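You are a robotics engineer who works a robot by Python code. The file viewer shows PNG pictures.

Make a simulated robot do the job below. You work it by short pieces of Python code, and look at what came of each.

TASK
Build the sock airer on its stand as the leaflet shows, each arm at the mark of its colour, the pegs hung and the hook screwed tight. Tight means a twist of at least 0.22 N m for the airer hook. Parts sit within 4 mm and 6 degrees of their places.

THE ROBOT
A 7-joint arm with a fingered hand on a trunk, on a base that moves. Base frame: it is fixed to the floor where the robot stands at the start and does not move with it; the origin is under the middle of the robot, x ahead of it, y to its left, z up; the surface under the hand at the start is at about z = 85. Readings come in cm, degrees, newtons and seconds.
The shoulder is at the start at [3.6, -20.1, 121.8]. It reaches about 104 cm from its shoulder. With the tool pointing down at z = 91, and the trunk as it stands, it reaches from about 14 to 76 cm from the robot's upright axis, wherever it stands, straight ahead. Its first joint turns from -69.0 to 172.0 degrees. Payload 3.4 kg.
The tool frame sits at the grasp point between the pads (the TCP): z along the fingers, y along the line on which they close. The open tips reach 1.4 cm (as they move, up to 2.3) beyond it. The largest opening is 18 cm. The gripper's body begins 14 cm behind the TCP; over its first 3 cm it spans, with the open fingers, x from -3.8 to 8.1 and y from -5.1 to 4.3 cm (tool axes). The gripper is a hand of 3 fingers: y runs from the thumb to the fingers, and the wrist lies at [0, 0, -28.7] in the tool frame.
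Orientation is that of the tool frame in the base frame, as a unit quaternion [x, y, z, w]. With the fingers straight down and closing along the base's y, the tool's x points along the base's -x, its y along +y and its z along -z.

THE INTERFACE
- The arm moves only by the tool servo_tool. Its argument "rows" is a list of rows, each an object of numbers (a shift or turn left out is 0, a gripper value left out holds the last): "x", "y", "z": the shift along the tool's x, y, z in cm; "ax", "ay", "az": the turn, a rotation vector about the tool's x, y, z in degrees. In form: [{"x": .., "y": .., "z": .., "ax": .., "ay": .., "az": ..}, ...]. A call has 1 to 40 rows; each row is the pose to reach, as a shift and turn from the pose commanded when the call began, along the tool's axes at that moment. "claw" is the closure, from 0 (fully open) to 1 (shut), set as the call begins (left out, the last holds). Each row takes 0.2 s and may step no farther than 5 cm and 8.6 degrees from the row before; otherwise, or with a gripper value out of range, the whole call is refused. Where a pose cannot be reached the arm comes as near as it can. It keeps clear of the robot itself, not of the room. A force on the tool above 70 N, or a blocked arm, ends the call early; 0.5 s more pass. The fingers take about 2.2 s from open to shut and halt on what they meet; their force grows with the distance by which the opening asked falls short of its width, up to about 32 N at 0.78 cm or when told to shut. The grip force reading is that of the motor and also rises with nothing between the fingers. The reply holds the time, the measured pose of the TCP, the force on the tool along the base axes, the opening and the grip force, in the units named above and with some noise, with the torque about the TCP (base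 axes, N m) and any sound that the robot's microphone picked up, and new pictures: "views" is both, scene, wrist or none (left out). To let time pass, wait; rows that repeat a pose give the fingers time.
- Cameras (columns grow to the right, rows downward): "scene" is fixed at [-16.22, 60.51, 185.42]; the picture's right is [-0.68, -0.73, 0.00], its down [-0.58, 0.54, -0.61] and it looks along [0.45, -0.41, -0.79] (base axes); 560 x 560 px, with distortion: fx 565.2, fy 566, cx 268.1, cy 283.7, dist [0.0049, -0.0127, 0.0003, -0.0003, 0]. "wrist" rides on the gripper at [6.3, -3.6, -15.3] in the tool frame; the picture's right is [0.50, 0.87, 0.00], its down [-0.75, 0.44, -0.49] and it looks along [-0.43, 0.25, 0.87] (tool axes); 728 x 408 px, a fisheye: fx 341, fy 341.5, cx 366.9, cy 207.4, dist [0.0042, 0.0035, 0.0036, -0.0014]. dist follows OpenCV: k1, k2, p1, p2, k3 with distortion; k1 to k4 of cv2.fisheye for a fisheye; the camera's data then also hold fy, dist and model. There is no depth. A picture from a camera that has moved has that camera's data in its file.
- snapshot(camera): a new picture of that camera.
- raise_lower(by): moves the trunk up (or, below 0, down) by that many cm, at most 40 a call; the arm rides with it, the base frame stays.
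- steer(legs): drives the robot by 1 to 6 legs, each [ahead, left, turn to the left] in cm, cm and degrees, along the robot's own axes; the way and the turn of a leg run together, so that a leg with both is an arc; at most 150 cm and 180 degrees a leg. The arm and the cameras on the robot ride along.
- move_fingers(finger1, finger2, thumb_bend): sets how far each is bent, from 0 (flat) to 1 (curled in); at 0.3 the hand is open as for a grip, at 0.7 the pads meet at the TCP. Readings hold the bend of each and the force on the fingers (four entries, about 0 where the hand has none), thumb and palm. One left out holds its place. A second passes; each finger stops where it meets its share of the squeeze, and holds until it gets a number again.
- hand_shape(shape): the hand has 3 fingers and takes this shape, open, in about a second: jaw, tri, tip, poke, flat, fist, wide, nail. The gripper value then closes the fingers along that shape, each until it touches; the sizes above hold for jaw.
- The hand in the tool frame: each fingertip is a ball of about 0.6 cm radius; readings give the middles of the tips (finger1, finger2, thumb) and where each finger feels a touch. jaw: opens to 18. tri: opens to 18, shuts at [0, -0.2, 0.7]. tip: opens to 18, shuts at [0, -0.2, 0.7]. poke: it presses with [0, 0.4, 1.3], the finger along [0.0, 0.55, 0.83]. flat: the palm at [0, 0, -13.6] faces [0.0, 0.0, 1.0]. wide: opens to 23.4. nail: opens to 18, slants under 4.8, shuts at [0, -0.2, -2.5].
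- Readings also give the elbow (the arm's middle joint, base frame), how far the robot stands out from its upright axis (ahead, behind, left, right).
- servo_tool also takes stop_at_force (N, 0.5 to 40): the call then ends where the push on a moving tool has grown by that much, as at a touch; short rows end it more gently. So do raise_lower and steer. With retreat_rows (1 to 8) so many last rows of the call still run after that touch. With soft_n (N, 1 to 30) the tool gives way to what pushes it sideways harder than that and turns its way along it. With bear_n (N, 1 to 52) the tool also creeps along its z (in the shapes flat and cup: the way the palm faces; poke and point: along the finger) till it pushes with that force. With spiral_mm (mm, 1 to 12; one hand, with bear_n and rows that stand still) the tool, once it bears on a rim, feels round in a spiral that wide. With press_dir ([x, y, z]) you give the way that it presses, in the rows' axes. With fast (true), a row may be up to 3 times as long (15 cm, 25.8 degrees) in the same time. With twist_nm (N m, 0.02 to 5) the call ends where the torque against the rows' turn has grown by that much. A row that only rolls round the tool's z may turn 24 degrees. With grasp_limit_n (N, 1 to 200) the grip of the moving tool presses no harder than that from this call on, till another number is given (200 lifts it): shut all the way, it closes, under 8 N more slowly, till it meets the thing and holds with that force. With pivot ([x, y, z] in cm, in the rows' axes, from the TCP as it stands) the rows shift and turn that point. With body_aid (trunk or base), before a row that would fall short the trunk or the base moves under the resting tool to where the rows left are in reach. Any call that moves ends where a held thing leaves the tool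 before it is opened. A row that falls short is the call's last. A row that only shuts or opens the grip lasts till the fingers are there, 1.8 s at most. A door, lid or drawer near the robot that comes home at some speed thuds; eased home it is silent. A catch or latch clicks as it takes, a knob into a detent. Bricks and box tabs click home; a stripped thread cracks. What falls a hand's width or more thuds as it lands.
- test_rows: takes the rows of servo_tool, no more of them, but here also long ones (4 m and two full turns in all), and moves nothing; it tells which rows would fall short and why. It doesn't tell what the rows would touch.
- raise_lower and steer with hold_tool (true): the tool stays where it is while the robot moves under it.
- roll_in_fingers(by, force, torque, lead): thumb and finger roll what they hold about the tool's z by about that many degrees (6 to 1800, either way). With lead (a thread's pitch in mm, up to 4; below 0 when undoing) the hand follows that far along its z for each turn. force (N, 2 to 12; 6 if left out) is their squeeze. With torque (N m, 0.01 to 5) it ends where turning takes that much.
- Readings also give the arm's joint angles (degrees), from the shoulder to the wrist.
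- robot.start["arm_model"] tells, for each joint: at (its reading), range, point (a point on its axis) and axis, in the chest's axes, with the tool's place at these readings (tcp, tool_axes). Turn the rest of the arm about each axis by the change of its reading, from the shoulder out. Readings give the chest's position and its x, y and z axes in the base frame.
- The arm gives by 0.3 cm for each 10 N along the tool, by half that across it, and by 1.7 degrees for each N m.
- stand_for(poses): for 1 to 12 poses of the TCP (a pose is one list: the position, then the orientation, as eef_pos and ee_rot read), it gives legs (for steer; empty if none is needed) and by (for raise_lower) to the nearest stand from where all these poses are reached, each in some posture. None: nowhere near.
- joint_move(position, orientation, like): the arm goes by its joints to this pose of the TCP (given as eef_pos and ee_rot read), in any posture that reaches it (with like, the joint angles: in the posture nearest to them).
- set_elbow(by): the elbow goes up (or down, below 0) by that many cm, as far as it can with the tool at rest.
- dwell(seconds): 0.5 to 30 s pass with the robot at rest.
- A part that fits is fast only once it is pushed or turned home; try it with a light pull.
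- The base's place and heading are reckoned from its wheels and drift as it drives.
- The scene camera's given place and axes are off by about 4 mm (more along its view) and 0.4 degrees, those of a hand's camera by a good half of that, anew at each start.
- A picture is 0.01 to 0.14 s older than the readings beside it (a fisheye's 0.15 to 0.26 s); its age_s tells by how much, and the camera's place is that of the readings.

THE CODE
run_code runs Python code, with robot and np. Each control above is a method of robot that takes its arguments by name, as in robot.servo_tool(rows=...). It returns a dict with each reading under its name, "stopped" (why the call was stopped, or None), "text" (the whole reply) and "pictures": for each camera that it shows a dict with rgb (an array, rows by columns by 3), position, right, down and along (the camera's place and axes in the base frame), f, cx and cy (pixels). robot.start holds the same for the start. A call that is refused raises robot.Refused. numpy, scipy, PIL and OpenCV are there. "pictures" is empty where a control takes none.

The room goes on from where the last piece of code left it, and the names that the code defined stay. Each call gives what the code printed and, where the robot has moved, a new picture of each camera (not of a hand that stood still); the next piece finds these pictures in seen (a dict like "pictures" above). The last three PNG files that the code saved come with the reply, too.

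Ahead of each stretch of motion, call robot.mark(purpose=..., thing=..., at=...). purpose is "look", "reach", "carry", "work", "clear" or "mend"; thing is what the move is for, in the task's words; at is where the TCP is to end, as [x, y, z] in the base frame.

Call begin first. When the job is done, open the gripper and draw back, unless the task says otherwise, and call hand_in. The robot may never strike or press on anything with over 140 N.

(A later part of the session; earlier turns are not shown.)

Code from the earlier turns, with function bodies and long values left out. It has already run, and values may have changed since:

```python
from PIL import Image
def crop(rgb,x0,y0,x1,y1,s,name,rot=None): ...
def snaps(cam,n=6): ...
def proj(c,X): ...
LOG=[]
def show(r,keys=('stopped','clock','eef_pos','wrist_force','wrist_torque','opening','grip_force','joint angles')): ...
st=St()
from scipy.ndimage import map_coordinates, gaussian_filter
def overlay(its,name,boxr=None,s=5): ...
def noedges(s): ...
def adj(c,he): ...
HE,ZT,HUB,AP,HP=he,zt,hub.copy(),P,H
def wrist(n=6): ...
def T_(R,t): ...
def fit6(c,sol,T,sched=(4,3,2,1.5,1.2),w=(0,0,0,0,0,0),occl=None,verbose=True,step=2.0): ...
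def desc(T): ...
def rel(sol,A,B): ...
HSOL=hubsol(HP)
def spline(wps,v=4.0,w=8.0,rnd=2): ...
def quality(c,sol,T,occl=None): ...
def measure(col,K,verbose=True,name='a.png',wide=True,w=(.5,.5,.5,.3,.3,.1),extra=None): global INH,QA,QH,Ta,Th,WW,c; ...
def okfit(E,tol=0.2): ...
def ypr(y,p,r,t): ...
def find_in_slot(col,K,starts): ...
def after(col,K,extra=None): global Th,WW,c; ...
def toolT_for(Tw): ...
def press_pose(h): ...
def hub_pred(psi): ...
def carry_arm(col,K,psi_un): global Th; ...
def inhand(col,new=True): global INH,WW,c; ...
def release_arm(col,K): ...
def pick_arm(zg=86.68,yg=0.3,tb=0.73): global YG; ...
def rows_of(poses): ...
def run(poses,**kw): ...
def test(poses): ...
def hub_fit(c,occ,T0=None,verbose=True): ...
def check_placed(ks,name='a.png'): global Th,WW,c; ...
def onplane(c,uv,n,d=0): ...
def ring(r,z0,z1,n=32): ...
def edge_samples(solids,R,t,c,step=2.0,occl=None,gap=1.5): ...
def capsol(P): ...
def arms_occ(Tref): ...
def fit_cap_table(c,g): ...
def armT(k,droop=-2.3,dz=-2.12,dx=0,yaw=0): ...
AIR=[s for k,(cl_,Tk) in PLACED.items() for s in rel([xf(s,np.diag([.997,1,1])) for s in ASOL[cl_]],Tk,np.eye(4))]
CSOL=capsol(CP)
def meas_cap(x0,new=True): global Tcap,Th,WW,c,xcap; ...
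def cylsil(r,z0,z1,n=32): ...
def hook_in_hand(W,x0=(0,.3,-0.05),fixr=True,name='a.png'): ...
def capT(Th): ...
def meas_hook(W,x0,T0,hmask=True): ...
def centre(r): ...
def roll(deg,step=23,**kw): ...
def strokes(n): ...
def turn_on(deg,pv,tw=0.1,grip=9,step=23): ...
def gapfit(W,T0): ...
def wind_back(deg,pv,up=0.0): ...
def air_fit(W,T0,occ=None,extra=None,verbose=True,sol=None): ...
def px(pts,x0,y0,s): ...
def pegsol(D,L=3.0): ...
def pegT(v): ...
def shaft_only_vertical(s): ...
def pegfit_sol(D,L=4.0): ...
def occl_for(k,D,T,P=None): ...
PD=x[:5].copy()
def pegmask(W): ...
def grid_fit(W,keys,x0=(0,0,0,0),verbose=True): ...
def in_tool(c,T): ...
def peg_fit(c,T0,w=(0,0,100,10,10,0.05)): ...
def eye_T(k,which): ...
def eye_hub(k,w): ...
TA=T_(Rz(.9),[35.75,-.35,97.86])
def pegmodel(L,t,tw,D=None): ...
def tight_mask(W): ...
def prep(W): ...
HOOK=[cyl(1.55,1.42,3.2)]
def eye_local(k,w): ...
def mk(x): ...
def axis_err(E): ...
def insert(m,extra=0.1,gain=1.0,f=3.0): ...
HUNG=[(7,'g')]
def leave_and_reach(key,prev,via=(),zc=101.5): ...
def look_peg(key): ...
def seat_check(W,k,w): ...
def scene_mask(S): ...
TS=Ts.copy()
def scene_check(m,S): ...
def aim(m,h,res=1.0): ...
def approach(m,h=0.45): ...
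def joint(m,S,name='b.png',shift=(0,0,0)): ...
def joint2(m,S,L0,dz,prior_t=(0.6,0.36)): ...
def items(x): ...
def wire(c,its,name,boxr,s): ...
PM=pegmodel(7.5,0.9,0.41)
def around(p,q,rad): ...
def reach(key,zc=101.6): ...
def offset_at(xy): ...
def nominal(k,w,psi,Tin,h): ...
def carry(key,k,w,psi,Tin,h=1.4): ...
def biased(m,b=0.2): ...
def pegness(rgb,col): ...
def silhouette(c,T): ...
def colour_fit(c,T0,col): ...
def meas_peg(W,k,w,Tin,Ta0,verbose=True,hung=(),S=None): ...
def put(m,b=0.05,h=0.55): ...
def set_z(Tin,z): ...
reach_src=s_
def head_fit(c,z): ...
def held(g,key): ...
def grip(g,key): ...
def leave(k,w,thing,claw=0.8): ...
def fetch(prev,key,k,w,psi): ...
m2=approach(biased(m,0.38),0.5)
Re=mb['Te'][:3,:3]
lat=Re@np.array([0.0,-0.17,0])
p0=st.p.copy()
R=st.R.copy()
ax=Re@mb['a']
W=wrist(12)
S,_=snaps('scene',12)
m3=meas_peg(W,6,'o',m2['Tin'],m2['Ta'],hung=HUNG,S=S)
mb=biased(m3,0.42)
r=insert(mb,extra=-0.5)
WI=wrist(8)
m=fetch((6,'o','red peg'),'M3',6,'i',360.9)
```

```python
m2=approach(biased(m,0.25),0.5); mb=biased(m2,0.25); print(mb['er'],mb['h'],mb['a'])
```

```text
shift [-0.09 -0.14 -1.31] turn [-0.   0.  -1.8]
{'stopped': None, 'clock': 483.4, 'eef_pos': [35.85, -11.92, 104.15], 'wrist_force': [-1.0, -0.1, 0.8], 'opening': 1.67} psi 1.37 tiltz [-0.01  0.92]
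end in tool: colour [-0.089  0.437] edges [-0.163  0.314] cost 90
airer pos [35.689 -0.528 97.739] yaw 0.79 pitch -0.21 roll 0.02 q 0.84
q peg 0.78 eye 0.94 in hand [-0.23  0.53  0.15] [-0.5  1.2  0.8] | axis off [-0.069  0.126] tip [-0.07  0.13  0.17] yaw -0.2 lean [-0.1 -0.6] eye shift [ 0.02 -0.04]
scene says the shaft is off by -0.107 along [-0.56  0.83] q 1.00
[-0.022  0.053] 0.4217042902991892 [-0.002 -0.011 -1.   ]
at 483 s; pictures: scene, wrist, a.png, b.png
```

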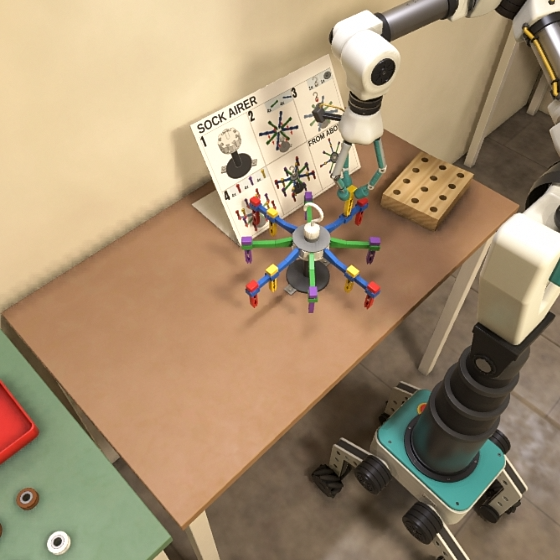

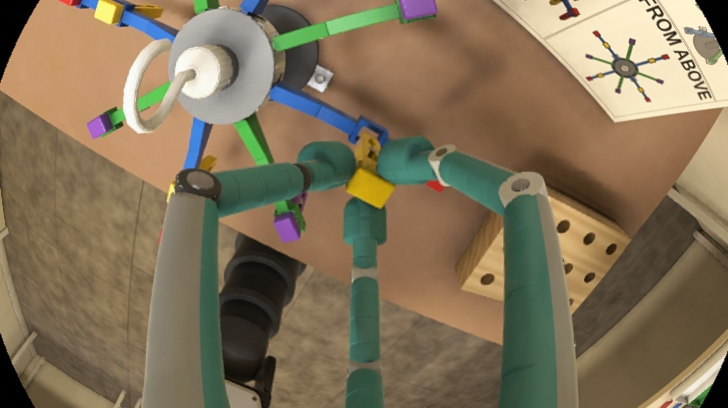

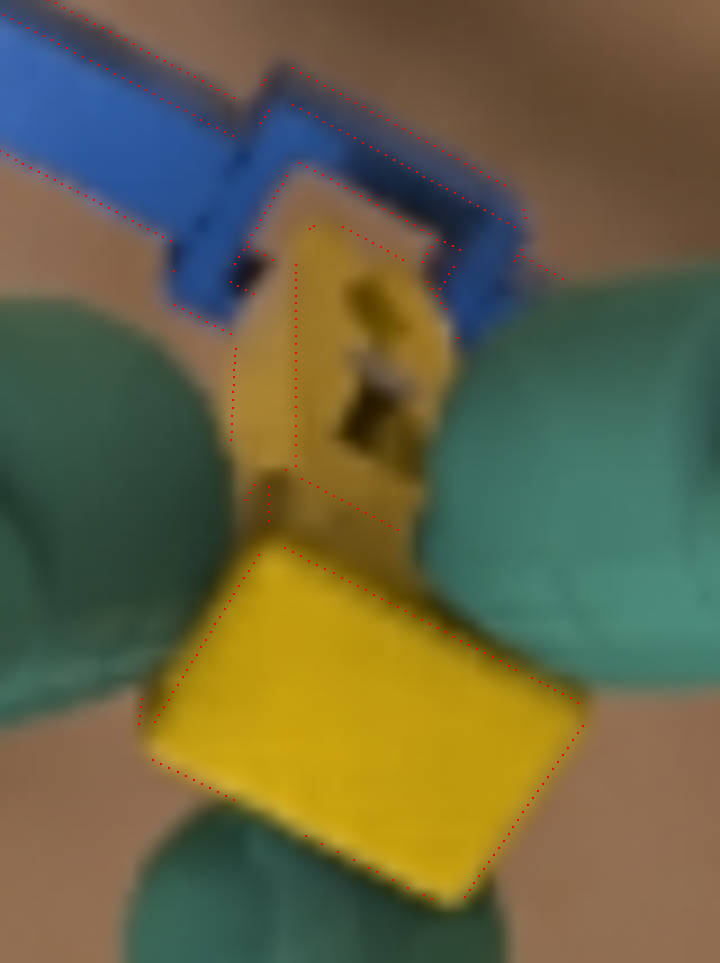

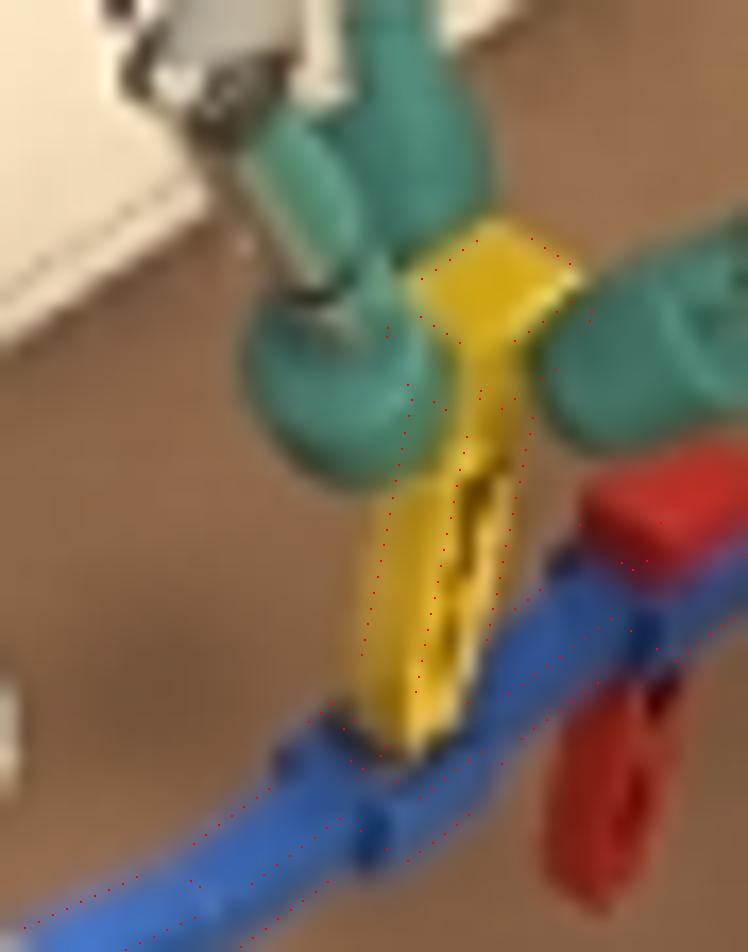

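```python
r=insert(mb,extra=-0.35); show(r,('stopped','clock','eef_pos','wrist_force','opening'))
```

```text
went down 6.44 of 6.81
{'stopped': None, 'clock': 487.0, 'eef_pos': [35.99, -11.54, 97.71], 'wrist_force': [-0.5, 1.4, 0.3], 'opening': 1.47} psi 1.37 tiltz [-0.01  0.92]
at 487 s; pictures: scene, wrist
```

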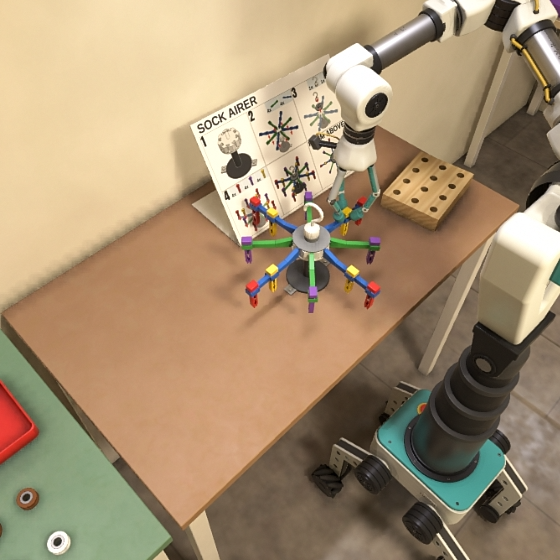

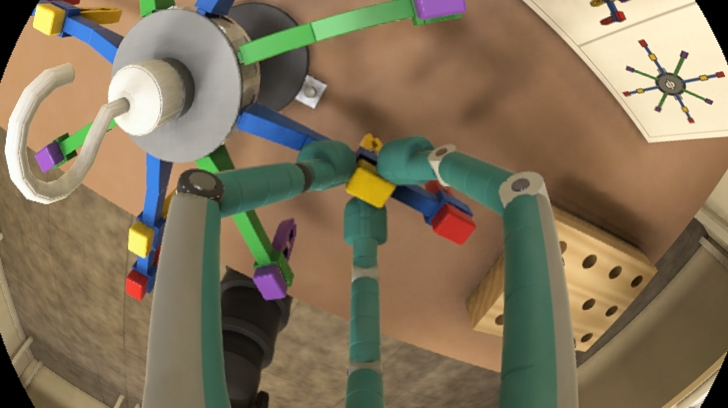

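```python
r=leave(6,'i','yellow peg'); show(r,('stopped','clock','eef_pos','wrist_force','opening'))
```

```text
{'stopped': None, 'clock': 488.7, 'eef_pos': [36.09, -11.51, 100.23], 'wrist_force': [0.1, 0.0, -0.3], 'opening': 3.69} psi 1.37 tiltz [-0.01  0.92]
at 489 s; pictures: scene, wrist, a.png
```

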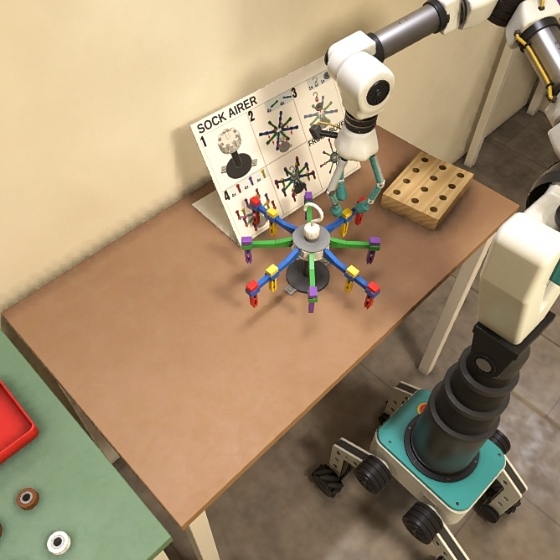

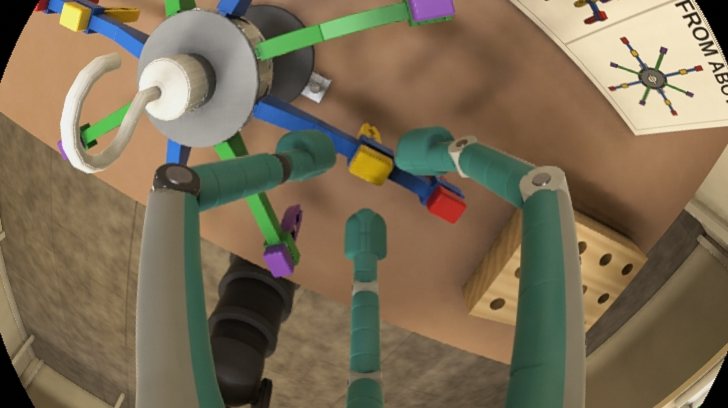

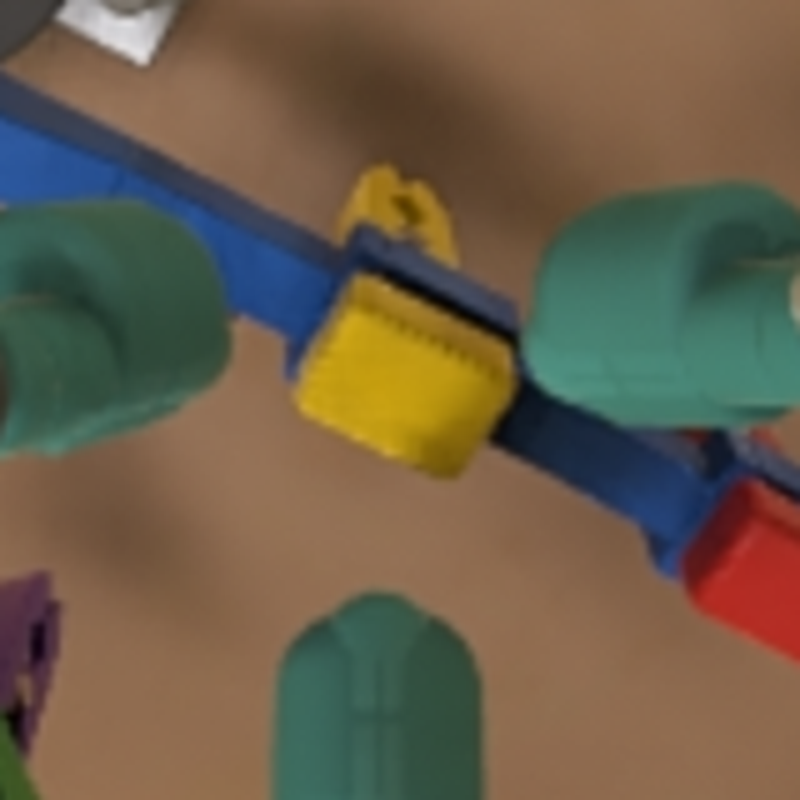

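```python
R0=st.R.copy()
end=np.array([32.,-20.,117.])
ps=spline([(np.array([35.7,-13.0,106.]),R0),(end,R0)],v=3.5)
ps.append((end,R0))
print(np.array([p for p,_ in ps]).round(1))
t=robot.test_rows(rows=rows_of(ps)); print(t['text'][:400])
```

```text
[[ 35.9 -12.1 102.5]
 [ 35.6 -13.  105. ]
 [ 35.  -14.3 107.7]
 [ 34.2 -15.8 110.4]
 [ 33.4 -17.4 113. ]
 [ 32.6 -18.9 115.2]
 [ 32.  -20.  117. ]
 [ 32.  -20.  117. ]]
every row is in reach
fingertips at the last pose, as now bent (base frame): [[34.2, -21.2, 116.2], [30.0, -21.3, 116.2], [32.0, -17.7, 116.3]]
at 489 s; pictures: scene, wrist
```

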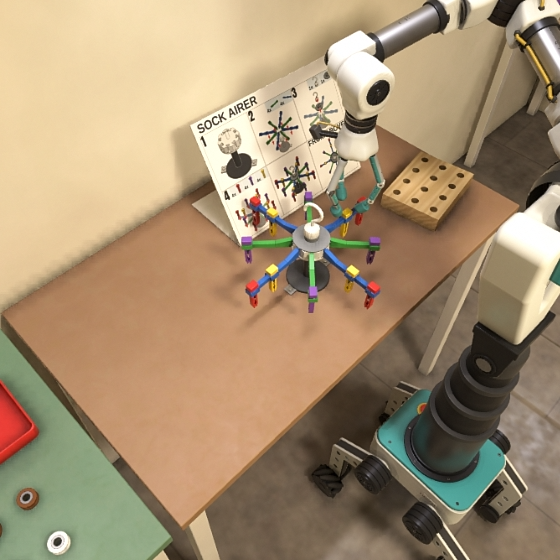

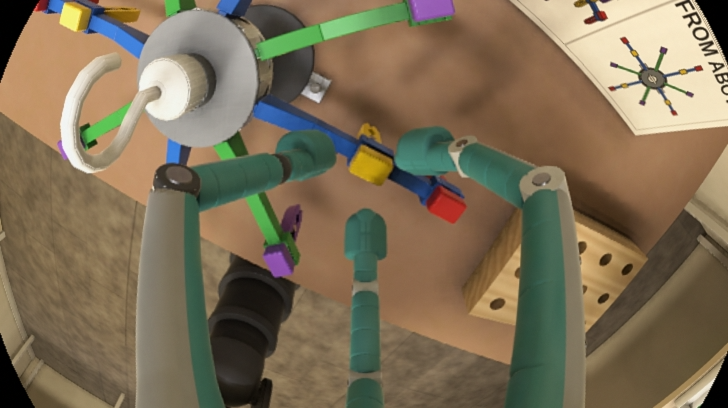

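```python
robot.mark(purpose='clear',thing='sock airer',at=[32.0,-20.0,117.0])
r=run(ps,claw=0.3); show(r,('stopped','clock','eef_pos','wrist_force','opening'))
S,_=snaps('scene',12); W=wrist(10)
Srgb=S['rgb'] if isinstance(S,dict) else S
crop(Srgb,225,180,395,320,6,'a.png')
crop(W['rgb'],90,0,480,260,3,'b.png')
crop(Srgb,185,50,375,250,5,'c.png')
```

```text
{'stopped': None, 'clock': 490.8, 'eef_pos': [32.09, -20.17, 117.09], 'wrist_force': [0.5, 0.1, -0.1], 'opening': 12.52} psi 1.37 tiltz [0.22 0.58]
at 491 s; pictures: scene, wrist, a.png, b.png, c.png
```

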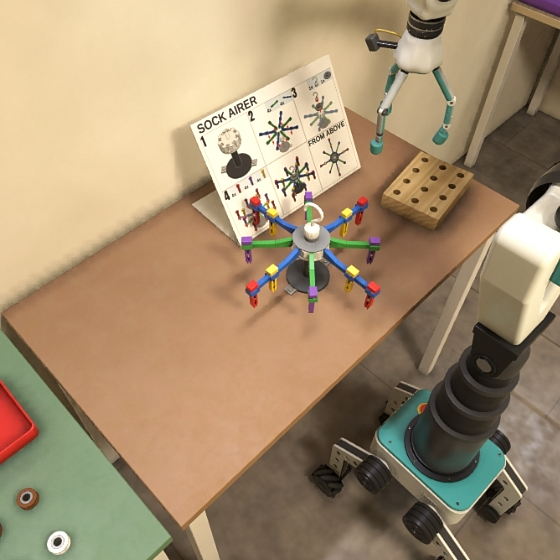

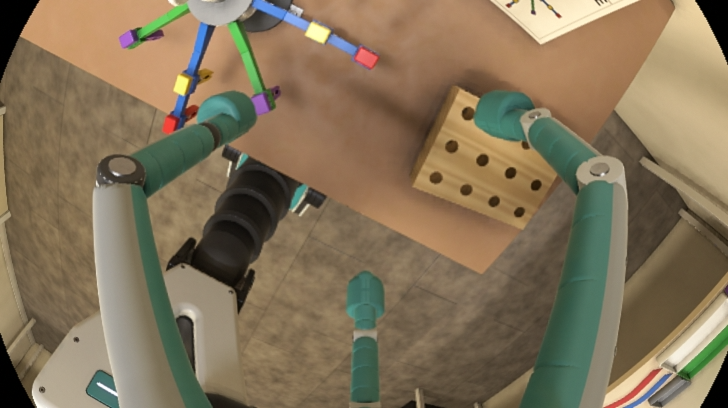

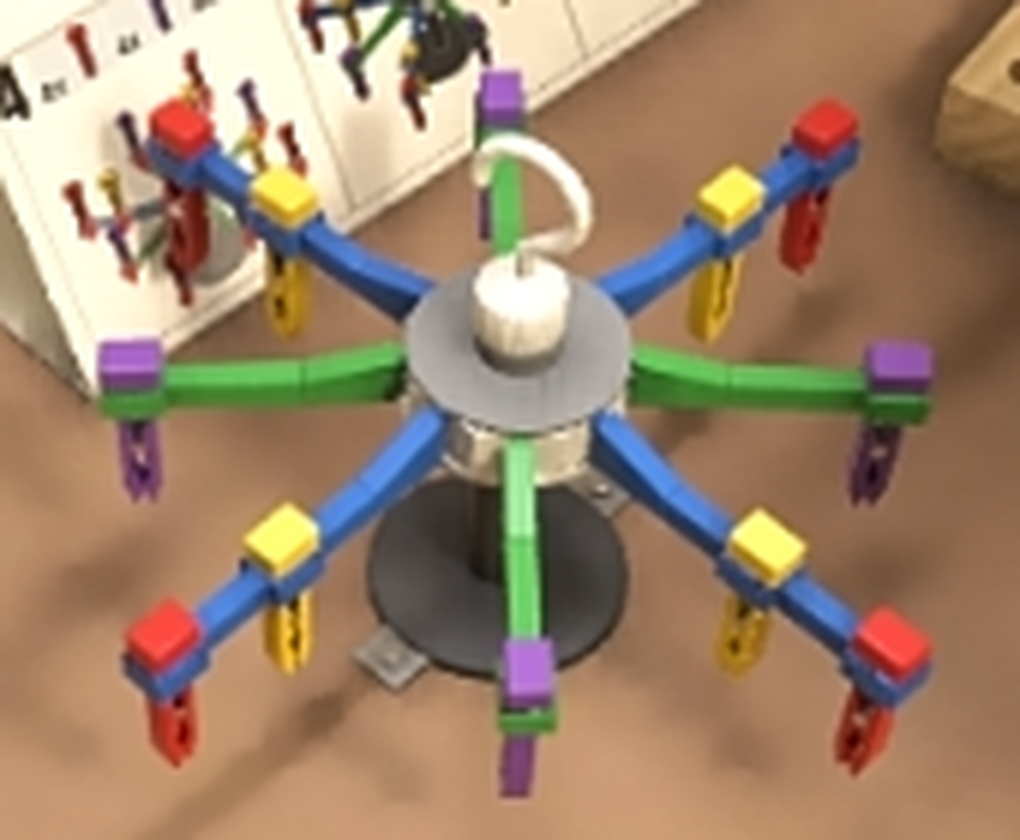

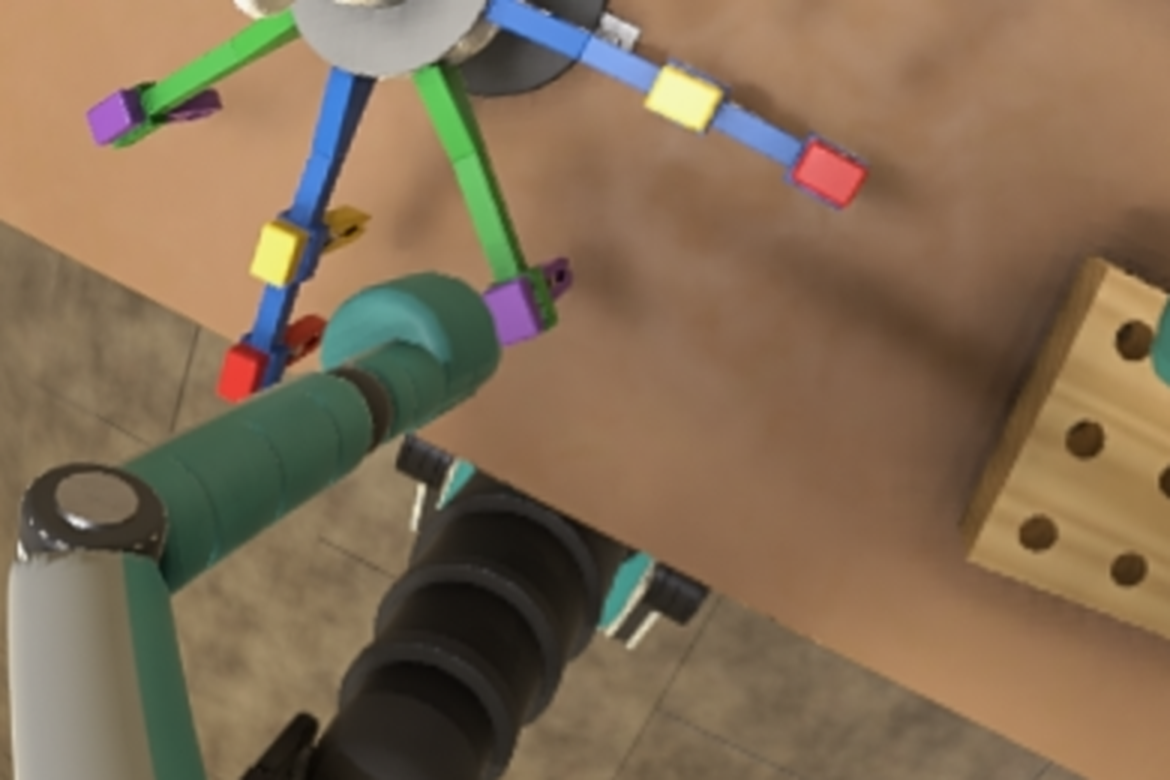

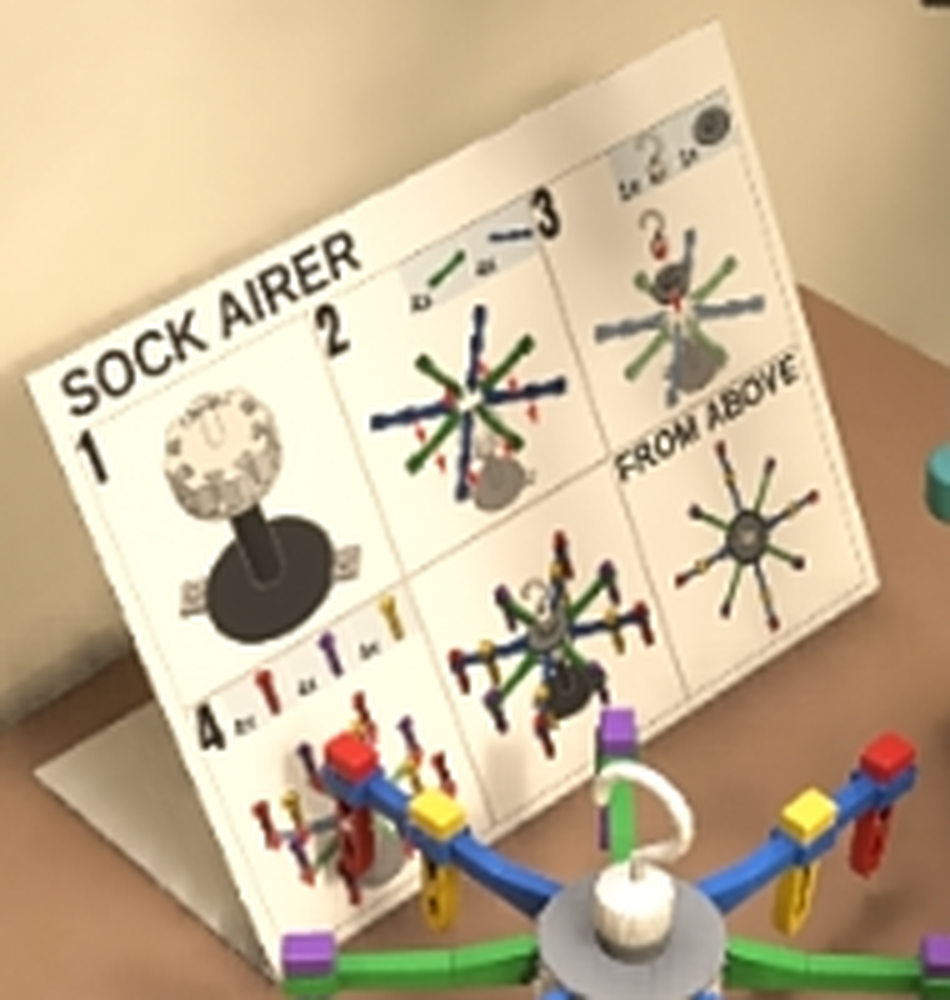

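```python
names=[n for n in ('prep','adj','scam','sprep') if n in globals()]
c=dict(S); c['f32']=[gaussian_filter(c['rgb'][...,k].astype(np.float32),0.5) for k in range(3)]
Tn={kw:eye_hub(*kw)@T_(np.eye(3),[0,0,PD[2]]) for kw in HUNG}
allp=sum([rel(PM,Tn[kw],np.eye(4)) for kw in HUNG],[])
oc=[noedges(s) for s in CSOL+HSOL]+HOOK
Ts=fit6(c,AIR+allp,TS,occl=oc,sched=(2,1.5,1.2),w=(0,0,0,1,1,0),verbose=False,step=0.7)
print('airer',desc(Ts),quality(c,AIR+allp,Ts,oc))
overlay([(AIR+allp,Ts[:3,:3],Ts[:3,3],c,oc)],'a.png',boxr=(230,182,392,320),s=8)
for kw in HUNG:
    Te=Ts@eye_hub(*kw); T0_=Ts@Tn[kw]; EL=eye_local(*kw)
    Tp=fit6(c,PM,T0_,occl=rel(EL,Te,T0_),w=(3,3,0,.2,.2,.1),sched=(2,1.5,1.2),step=0.5,verbose=False)
    print(kw,desc(np.linalg.inv(T0_)@Tp),'q %.2f'%quality(c,PM,Tp,rel(EL,Te,Tp)))
```

```text
airer pos [36.185 -0.223 97.094] yaw 1.63 pitch -0.07 roll -0.09 0.9090909090909091
(7, 'g') pos [ 0.002  0.005 -0.107] yaw 0.37 pitch -0.07 roll 0.10 q 1.00
(2, 'i') pos [-0.023 -0.024  0.155] yaw -2.20 pitch -2.41 roll 1.47 q 0.91
(2, 'o') pos [-0.019  0.03   0.031] yaw 1.08 pitch -0.96 roll 0.85 q 0.95
(3, 'g') pos [-0.     0.019  0.039] yaw 0.54 pitch -6.49 roll -0.33 q 1.00
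(4, 'i') pos [-0.019  0.001 -0.037] yaw 1.29 pitch -0.82 roll -1.42 q 0.88
(4, 'o') pos [-0.052 -0.009 -0.106] yaw -0.92 pitch -1.35 roll -1.69 q 1.00
(1, 'g') pos [-0.12   0.008 -0.072] yaw 0.63 pitch -1.56 roll 1.79 q 1.00
(0, 'i') pos [-0.002 -0.023  0.055] yaw -8.74 pitch 0.94 roll 0.14 q 0.93
(0, 'o') pos [-0.067 -0.041 -0.118] yaw -0.40 pitch -0.10 roll 1.23 q 0.83
(5, 'g') pos [0.016 0.019 0.032] yaw -0.08 pitch 0.30 roll -2.61 q 1.00
(6, 'o') pos [-0.009 -0.005  0.035] yaw -2.19 pitch 0.29 roll -0.72 q 0.90
(6, 'i') pos [-0.026  0.074  0.061] yaw -7.31 pitch 1.98 roll -1.50 q 0.85
at 491 s; pictures: a.png
```

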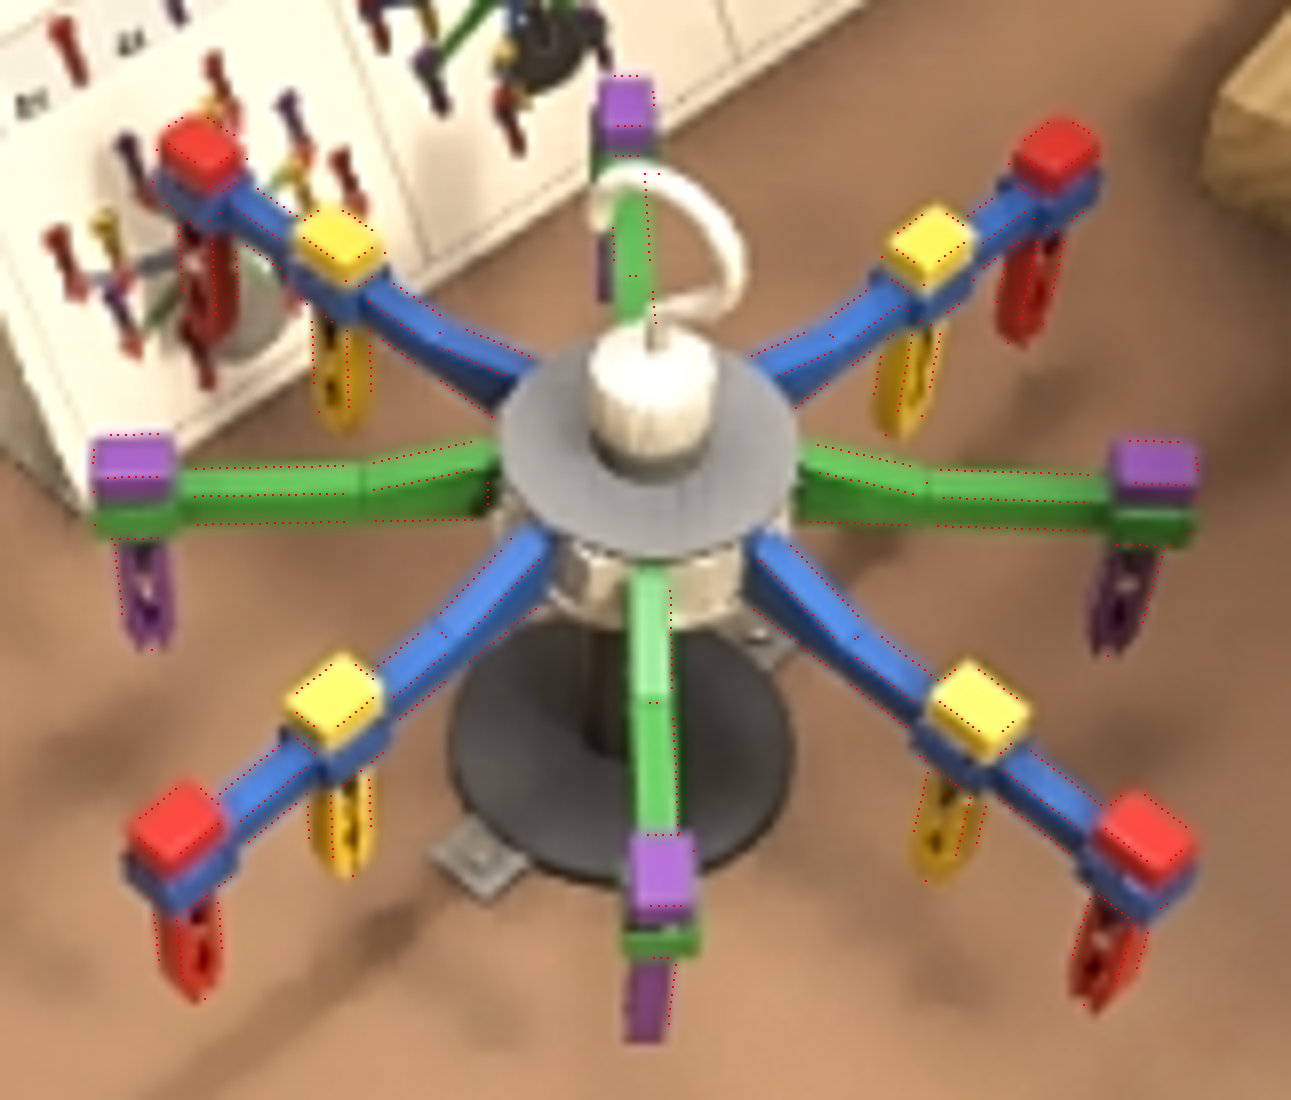

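```python
W=wrist(24)
cw=prep(W)
Ta,q=air_fit(W,TA,occ=HOOK,sol=AIR+allp)
for kw in [(6,'i'),(6,'o'),(5,'g'),(4,'i'),(4,'o'),(3,'g')]:
    Te=Ta@eye_hub(*kw); T0_=Ta@Tn[kw]; EL=eye_local(*kw)
    try:
        Tp=fit6(cw,PM,T0_,occl=rel(EL,Te,T0_),w=(1,1,3,.2,.2,.02),sched=(2,1.5,1.2),step=0.5,verbose=False)
        print(kw,desc(np.linalg.inv(T0_)@Tp),'q %.2f'%quality(cw,PM,Tp,rel(EL,Te,Tp)))
    except Exception as e: print(kw,e)
crop(W['rgb'],280,5,390,80,12,'a.png')
overlay([(AIR+allp,Ta[:3,:3],Ta[:3,3],cw,oc)],'b.png',boxr=(280,5,390,80),s=12)
print([ (n,type(v)) for n,v in dict(globals()).items() if isinstance(v,dict) and ('rgb' in v or 'W' in v)])
print(sum(1 for l in LOG if l.get('pictures')),len(LOG))
```

```text
airer pos [35.79  -0.658 97.867] yaw 0.87 pitch -0.40 roll -0.06 q 0.90
(6, 'i') pos [-0.018 -0.001 -0.   ] yaw 2.16 pitch 0.00 roll -0.00 q 1.00
(6, 'o') pos [ 0.012 -0.001 -0.036] yaw -2.15 pitch -0.31 roll -0.02 q 1.00
(5, 'g') pos [-0.255  0.65  -1.836] yaw 1.08 pitch -0.30 roll 0.02 q 0.94
(4, 'i') pos [-0.055  0.032 -0.012] yaw 0.87 pitch 0.74 roll 1.39 q 0.93
(4, 'o') pos [-0.47   0.396 -0.736] yaw 0.96 pitch 1.92 roll 1.53 q 0.76
(3, 'g') pos [ 0.054  0.042 -0.028] yaw -0.75 pitch 0.16 roll 0.18 q 1.00
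[('S0', <class 'dict'>), ('W0', <class 'dict'>), ('c0', <class 'dict'>), ('W1', <class 'dict'>), ('S1', <class 'dict'>), ('W2', <class 'dict'>), ('W3', <class 'dict'>), ('S3', <class 'dict'>), ('c2', <class 'dict'>), ('c', <class 'dict'>), ('m', <class 'dict'>), ('cW3', <class 'dict'>), ('cW2', <class 'dict'>), ('cW1', <class 'dict'>), ('W4', <class 'dict'>), ('W5', <class 'dict'>), ('W6', <class 'dict'>), ('c_', <class 'dict'>), ('WW', <class 'dict'>), ('SS', <class 'dict'>), ('g', <class 'dict'>), ('Wl', <class 'dict'>), ('ct', <class 'dict'>), ('Wcap', <class 'dict'>), ('c6', <class 'dict'>), ('Wh', <class 'dict'>), ('cl', <class 'dict'>), ('Wseat', <class 'dict'>), ('W9', <class 'dict'>), ('cW', <class 'dict'>), ('c1', <class 'dict'>), ('S9', <class 'dict'>), ('w', <class 'dict'>), ('WK', <class 'dict'>), ('cK', <class 'dict'>), ('WK2', <class 'dict'>), ('cK2', <class 'dict'>), ('WK3', <class 'dict'>), ('WS', <class 'dict'>), ('WS2', <class 'dict'>), ('WS3', <class 'dict'>), ('S10', <class 'dict'>), ('Wb', <class 'dict'>), ('WS4', <class 'dict'>), ('Wb2', <class 'dict'>), ('WS5', <class 'dict'>), ('Wb3', <class 'dict'>), ('WS6', <class 'dict'>), ('Wb4', <class 'dict'>), ('WS7', <class 'dict'>), ('WS8', <class 'dict'>), ('W', <class 'dict'>), ('S11', <class 'dict'>), ('WT', <class 'dict'>), ('WP', <class 'dict'>), ('WP2', <class 'dict'>), ('WP3', <class 'dict'>), ('WL', <class 'dict'>), ('WE', <class 'dict'>), ('SE', <class 'dict'>), ('SE2', <class 'dict'>), ('WE2', <class 'dict'>), ('WI', <class 'dict'>), ('SI', <class 'dict'>), ('Wr', <class 'dict'>), ('S', <class 'dict'>), ('S2', <class 'dict'>), ('m2', <class 'dict'>), ('ma', <class 'dict'>), ('mb', <class 'dict'>), ('m3', <class 'dict'>), ('ca', <class 'dict'>), ('cb', <class 'dict'>), ('m4', <class 'dict'>), ('m5',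 <class 'dict'>), ('cw', <class 'dict'>)]
0 182
at 491 s; pictures: a.png, b.png
```

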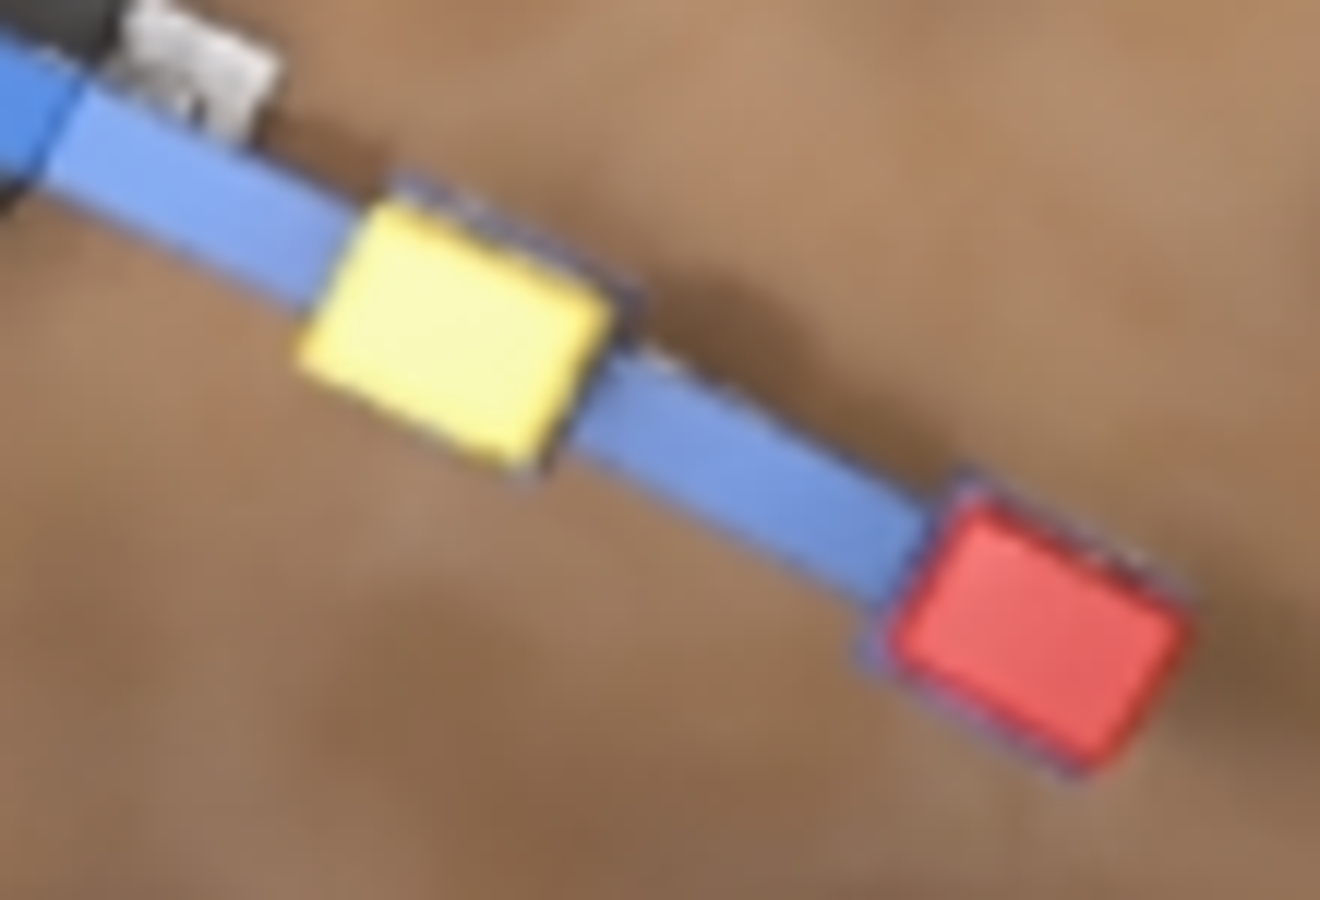

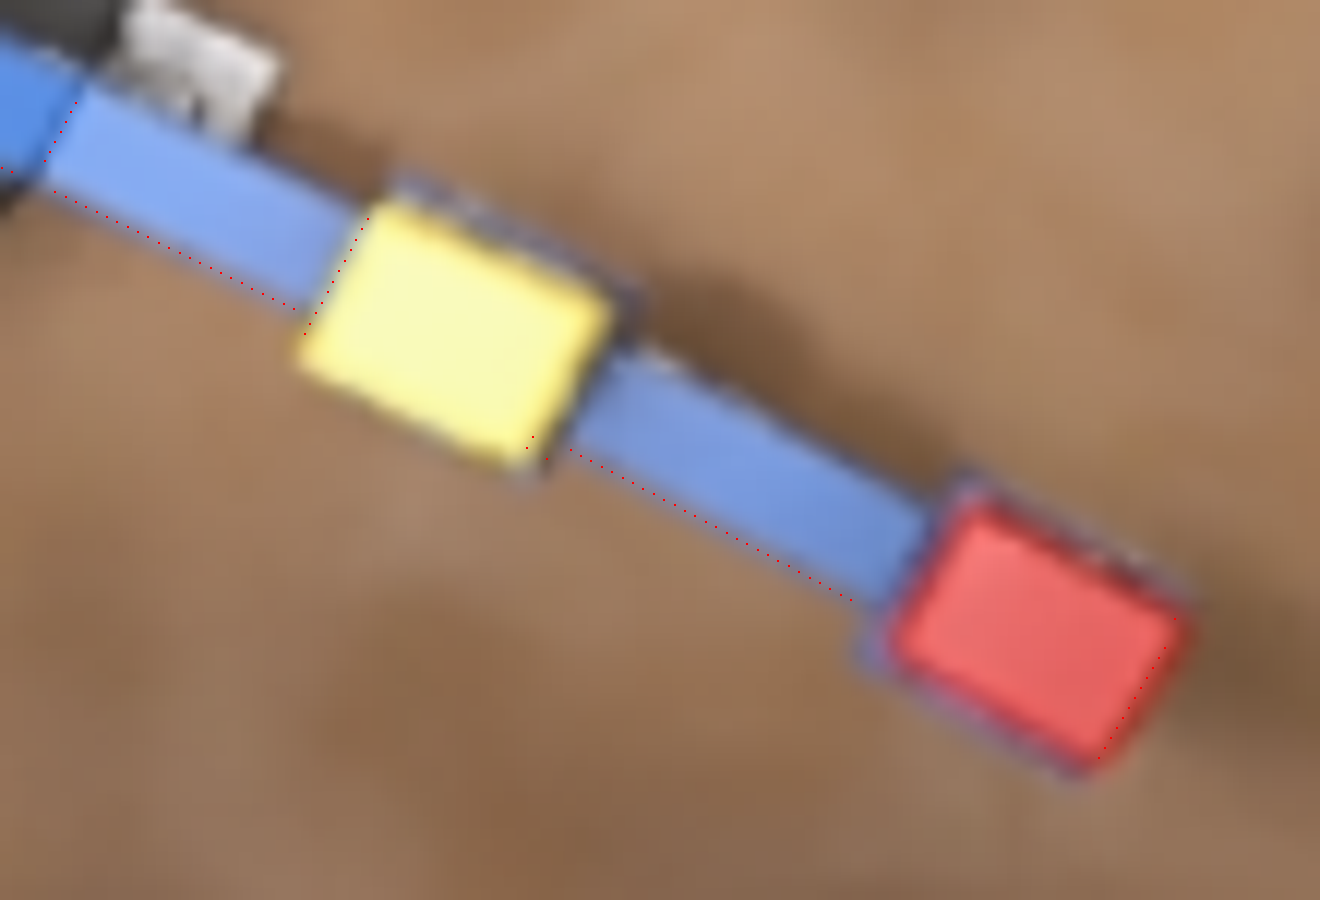

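```python
cand={}
for n in ('m','m2','m3','m4','m5','ma','mb'):
    v=globals()[n]; print(n,v.get('k'),v.get('w')); 
    if 'W' in v: cand[n]=(v['W'],v['Ta'])
ims=[]
for n,(Wn,Tan) in cand.items():
    cn=adj(Wn,HE); 
    u=proj(cn,(Tan@Tn[(0,'i')])[:3,3][None])[0]; print(n,u.round(0))
    if 20<u[0]<708 and 15<u[1]<390:
        x,y=u.astype(int); ims.append((n,Image.fromarray(Wn['rgb']).crop((x-45,y-45,x+45,y+45)).resize((540,540),Image.BICUBIC)))
        kw=(0,'i'); Te=Tan@eye_hub(*kw); T0_=Tan@Tn[kw]; EL=eye_local(*kw)
        cn=dict(cn); cn['mask']=None
        try:
            Tp=fit6(cn,PM,T0_,occl=rel(EL,Te,T0_),w=(1,1,3,.2,.2,.02),sched=(3,2,1.5,1.2),step=0.5,verbose=False)
            print('   ',desc(np.linalg.inv(T0_)@Tp),'q %.2f'%quality(cn,PM,Tp,rel(EL,Te,Tp)))
        except Exception as e: print(e)
if ims:
    ims=ims[:6]; M_=Image.new('RGB',(540*min(3,len(ims)),540*((len(ims)+2)//3)))
    for i,(n,im) in enumerate(ims): M_.paste(im,(540*(i%3),540*(i//3)))
    M_.save('a.png'); print([n for n,_ in ims])
```

```text
m 6 i
m2 6 i
m3 6 o
m4 0 o
m5 0 o
ma 3 g
mb 6 i
m [299. -79.]
m2 [301. -89.]
m3 [ 218. -112.]
m4 [295. 104.]
    pos [-0.021 -0.026  0.065] yaw 0.52 pitch -0.60 roll 0.53 q 0.99
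m5 [297. 104.]
    pos [-0.015 -0.026  0.063] yaw 0.33 pitch -0.54 roll 0.66 q 0.97
ma [620. 174.]
    pos [-0.399  0.299 -0.154] yaw 0.48 pitch 4.91 roll 3.05 q 0.24
mb [301. -89.]
['m4', 'm5', 'ma']
at 491 s; pictures: a.png
```

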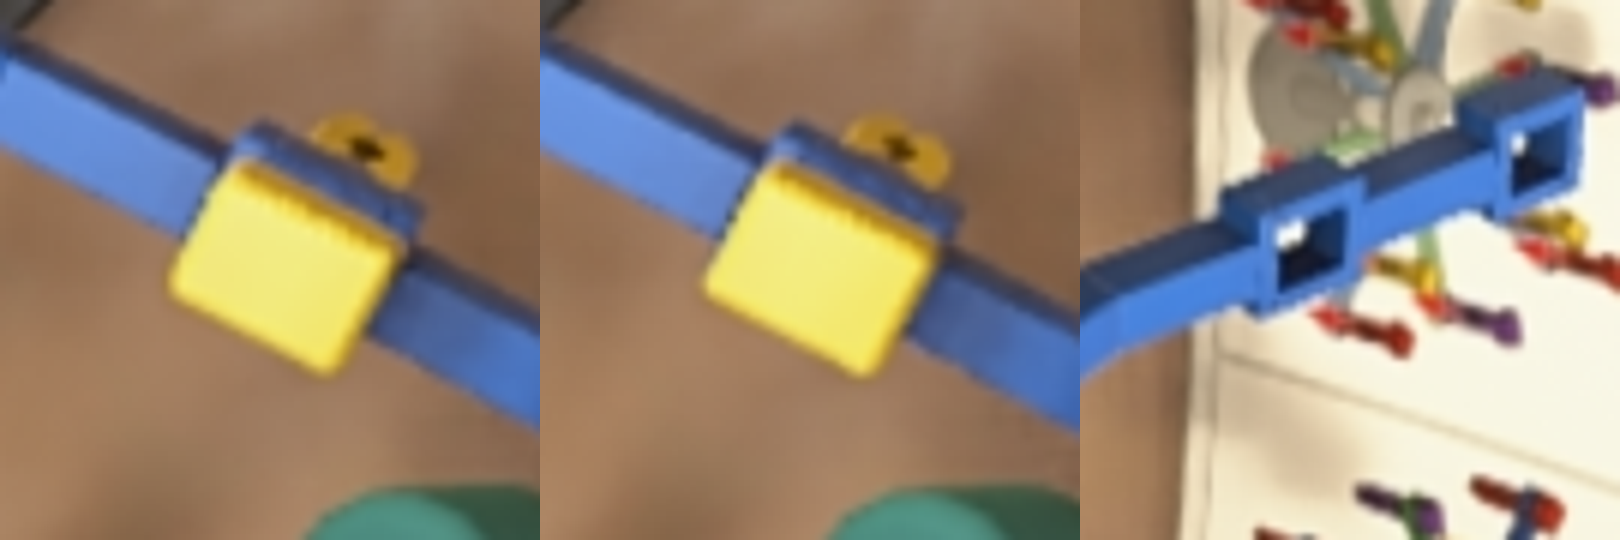

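Request:
hand_in()

```text
Handed in.
```

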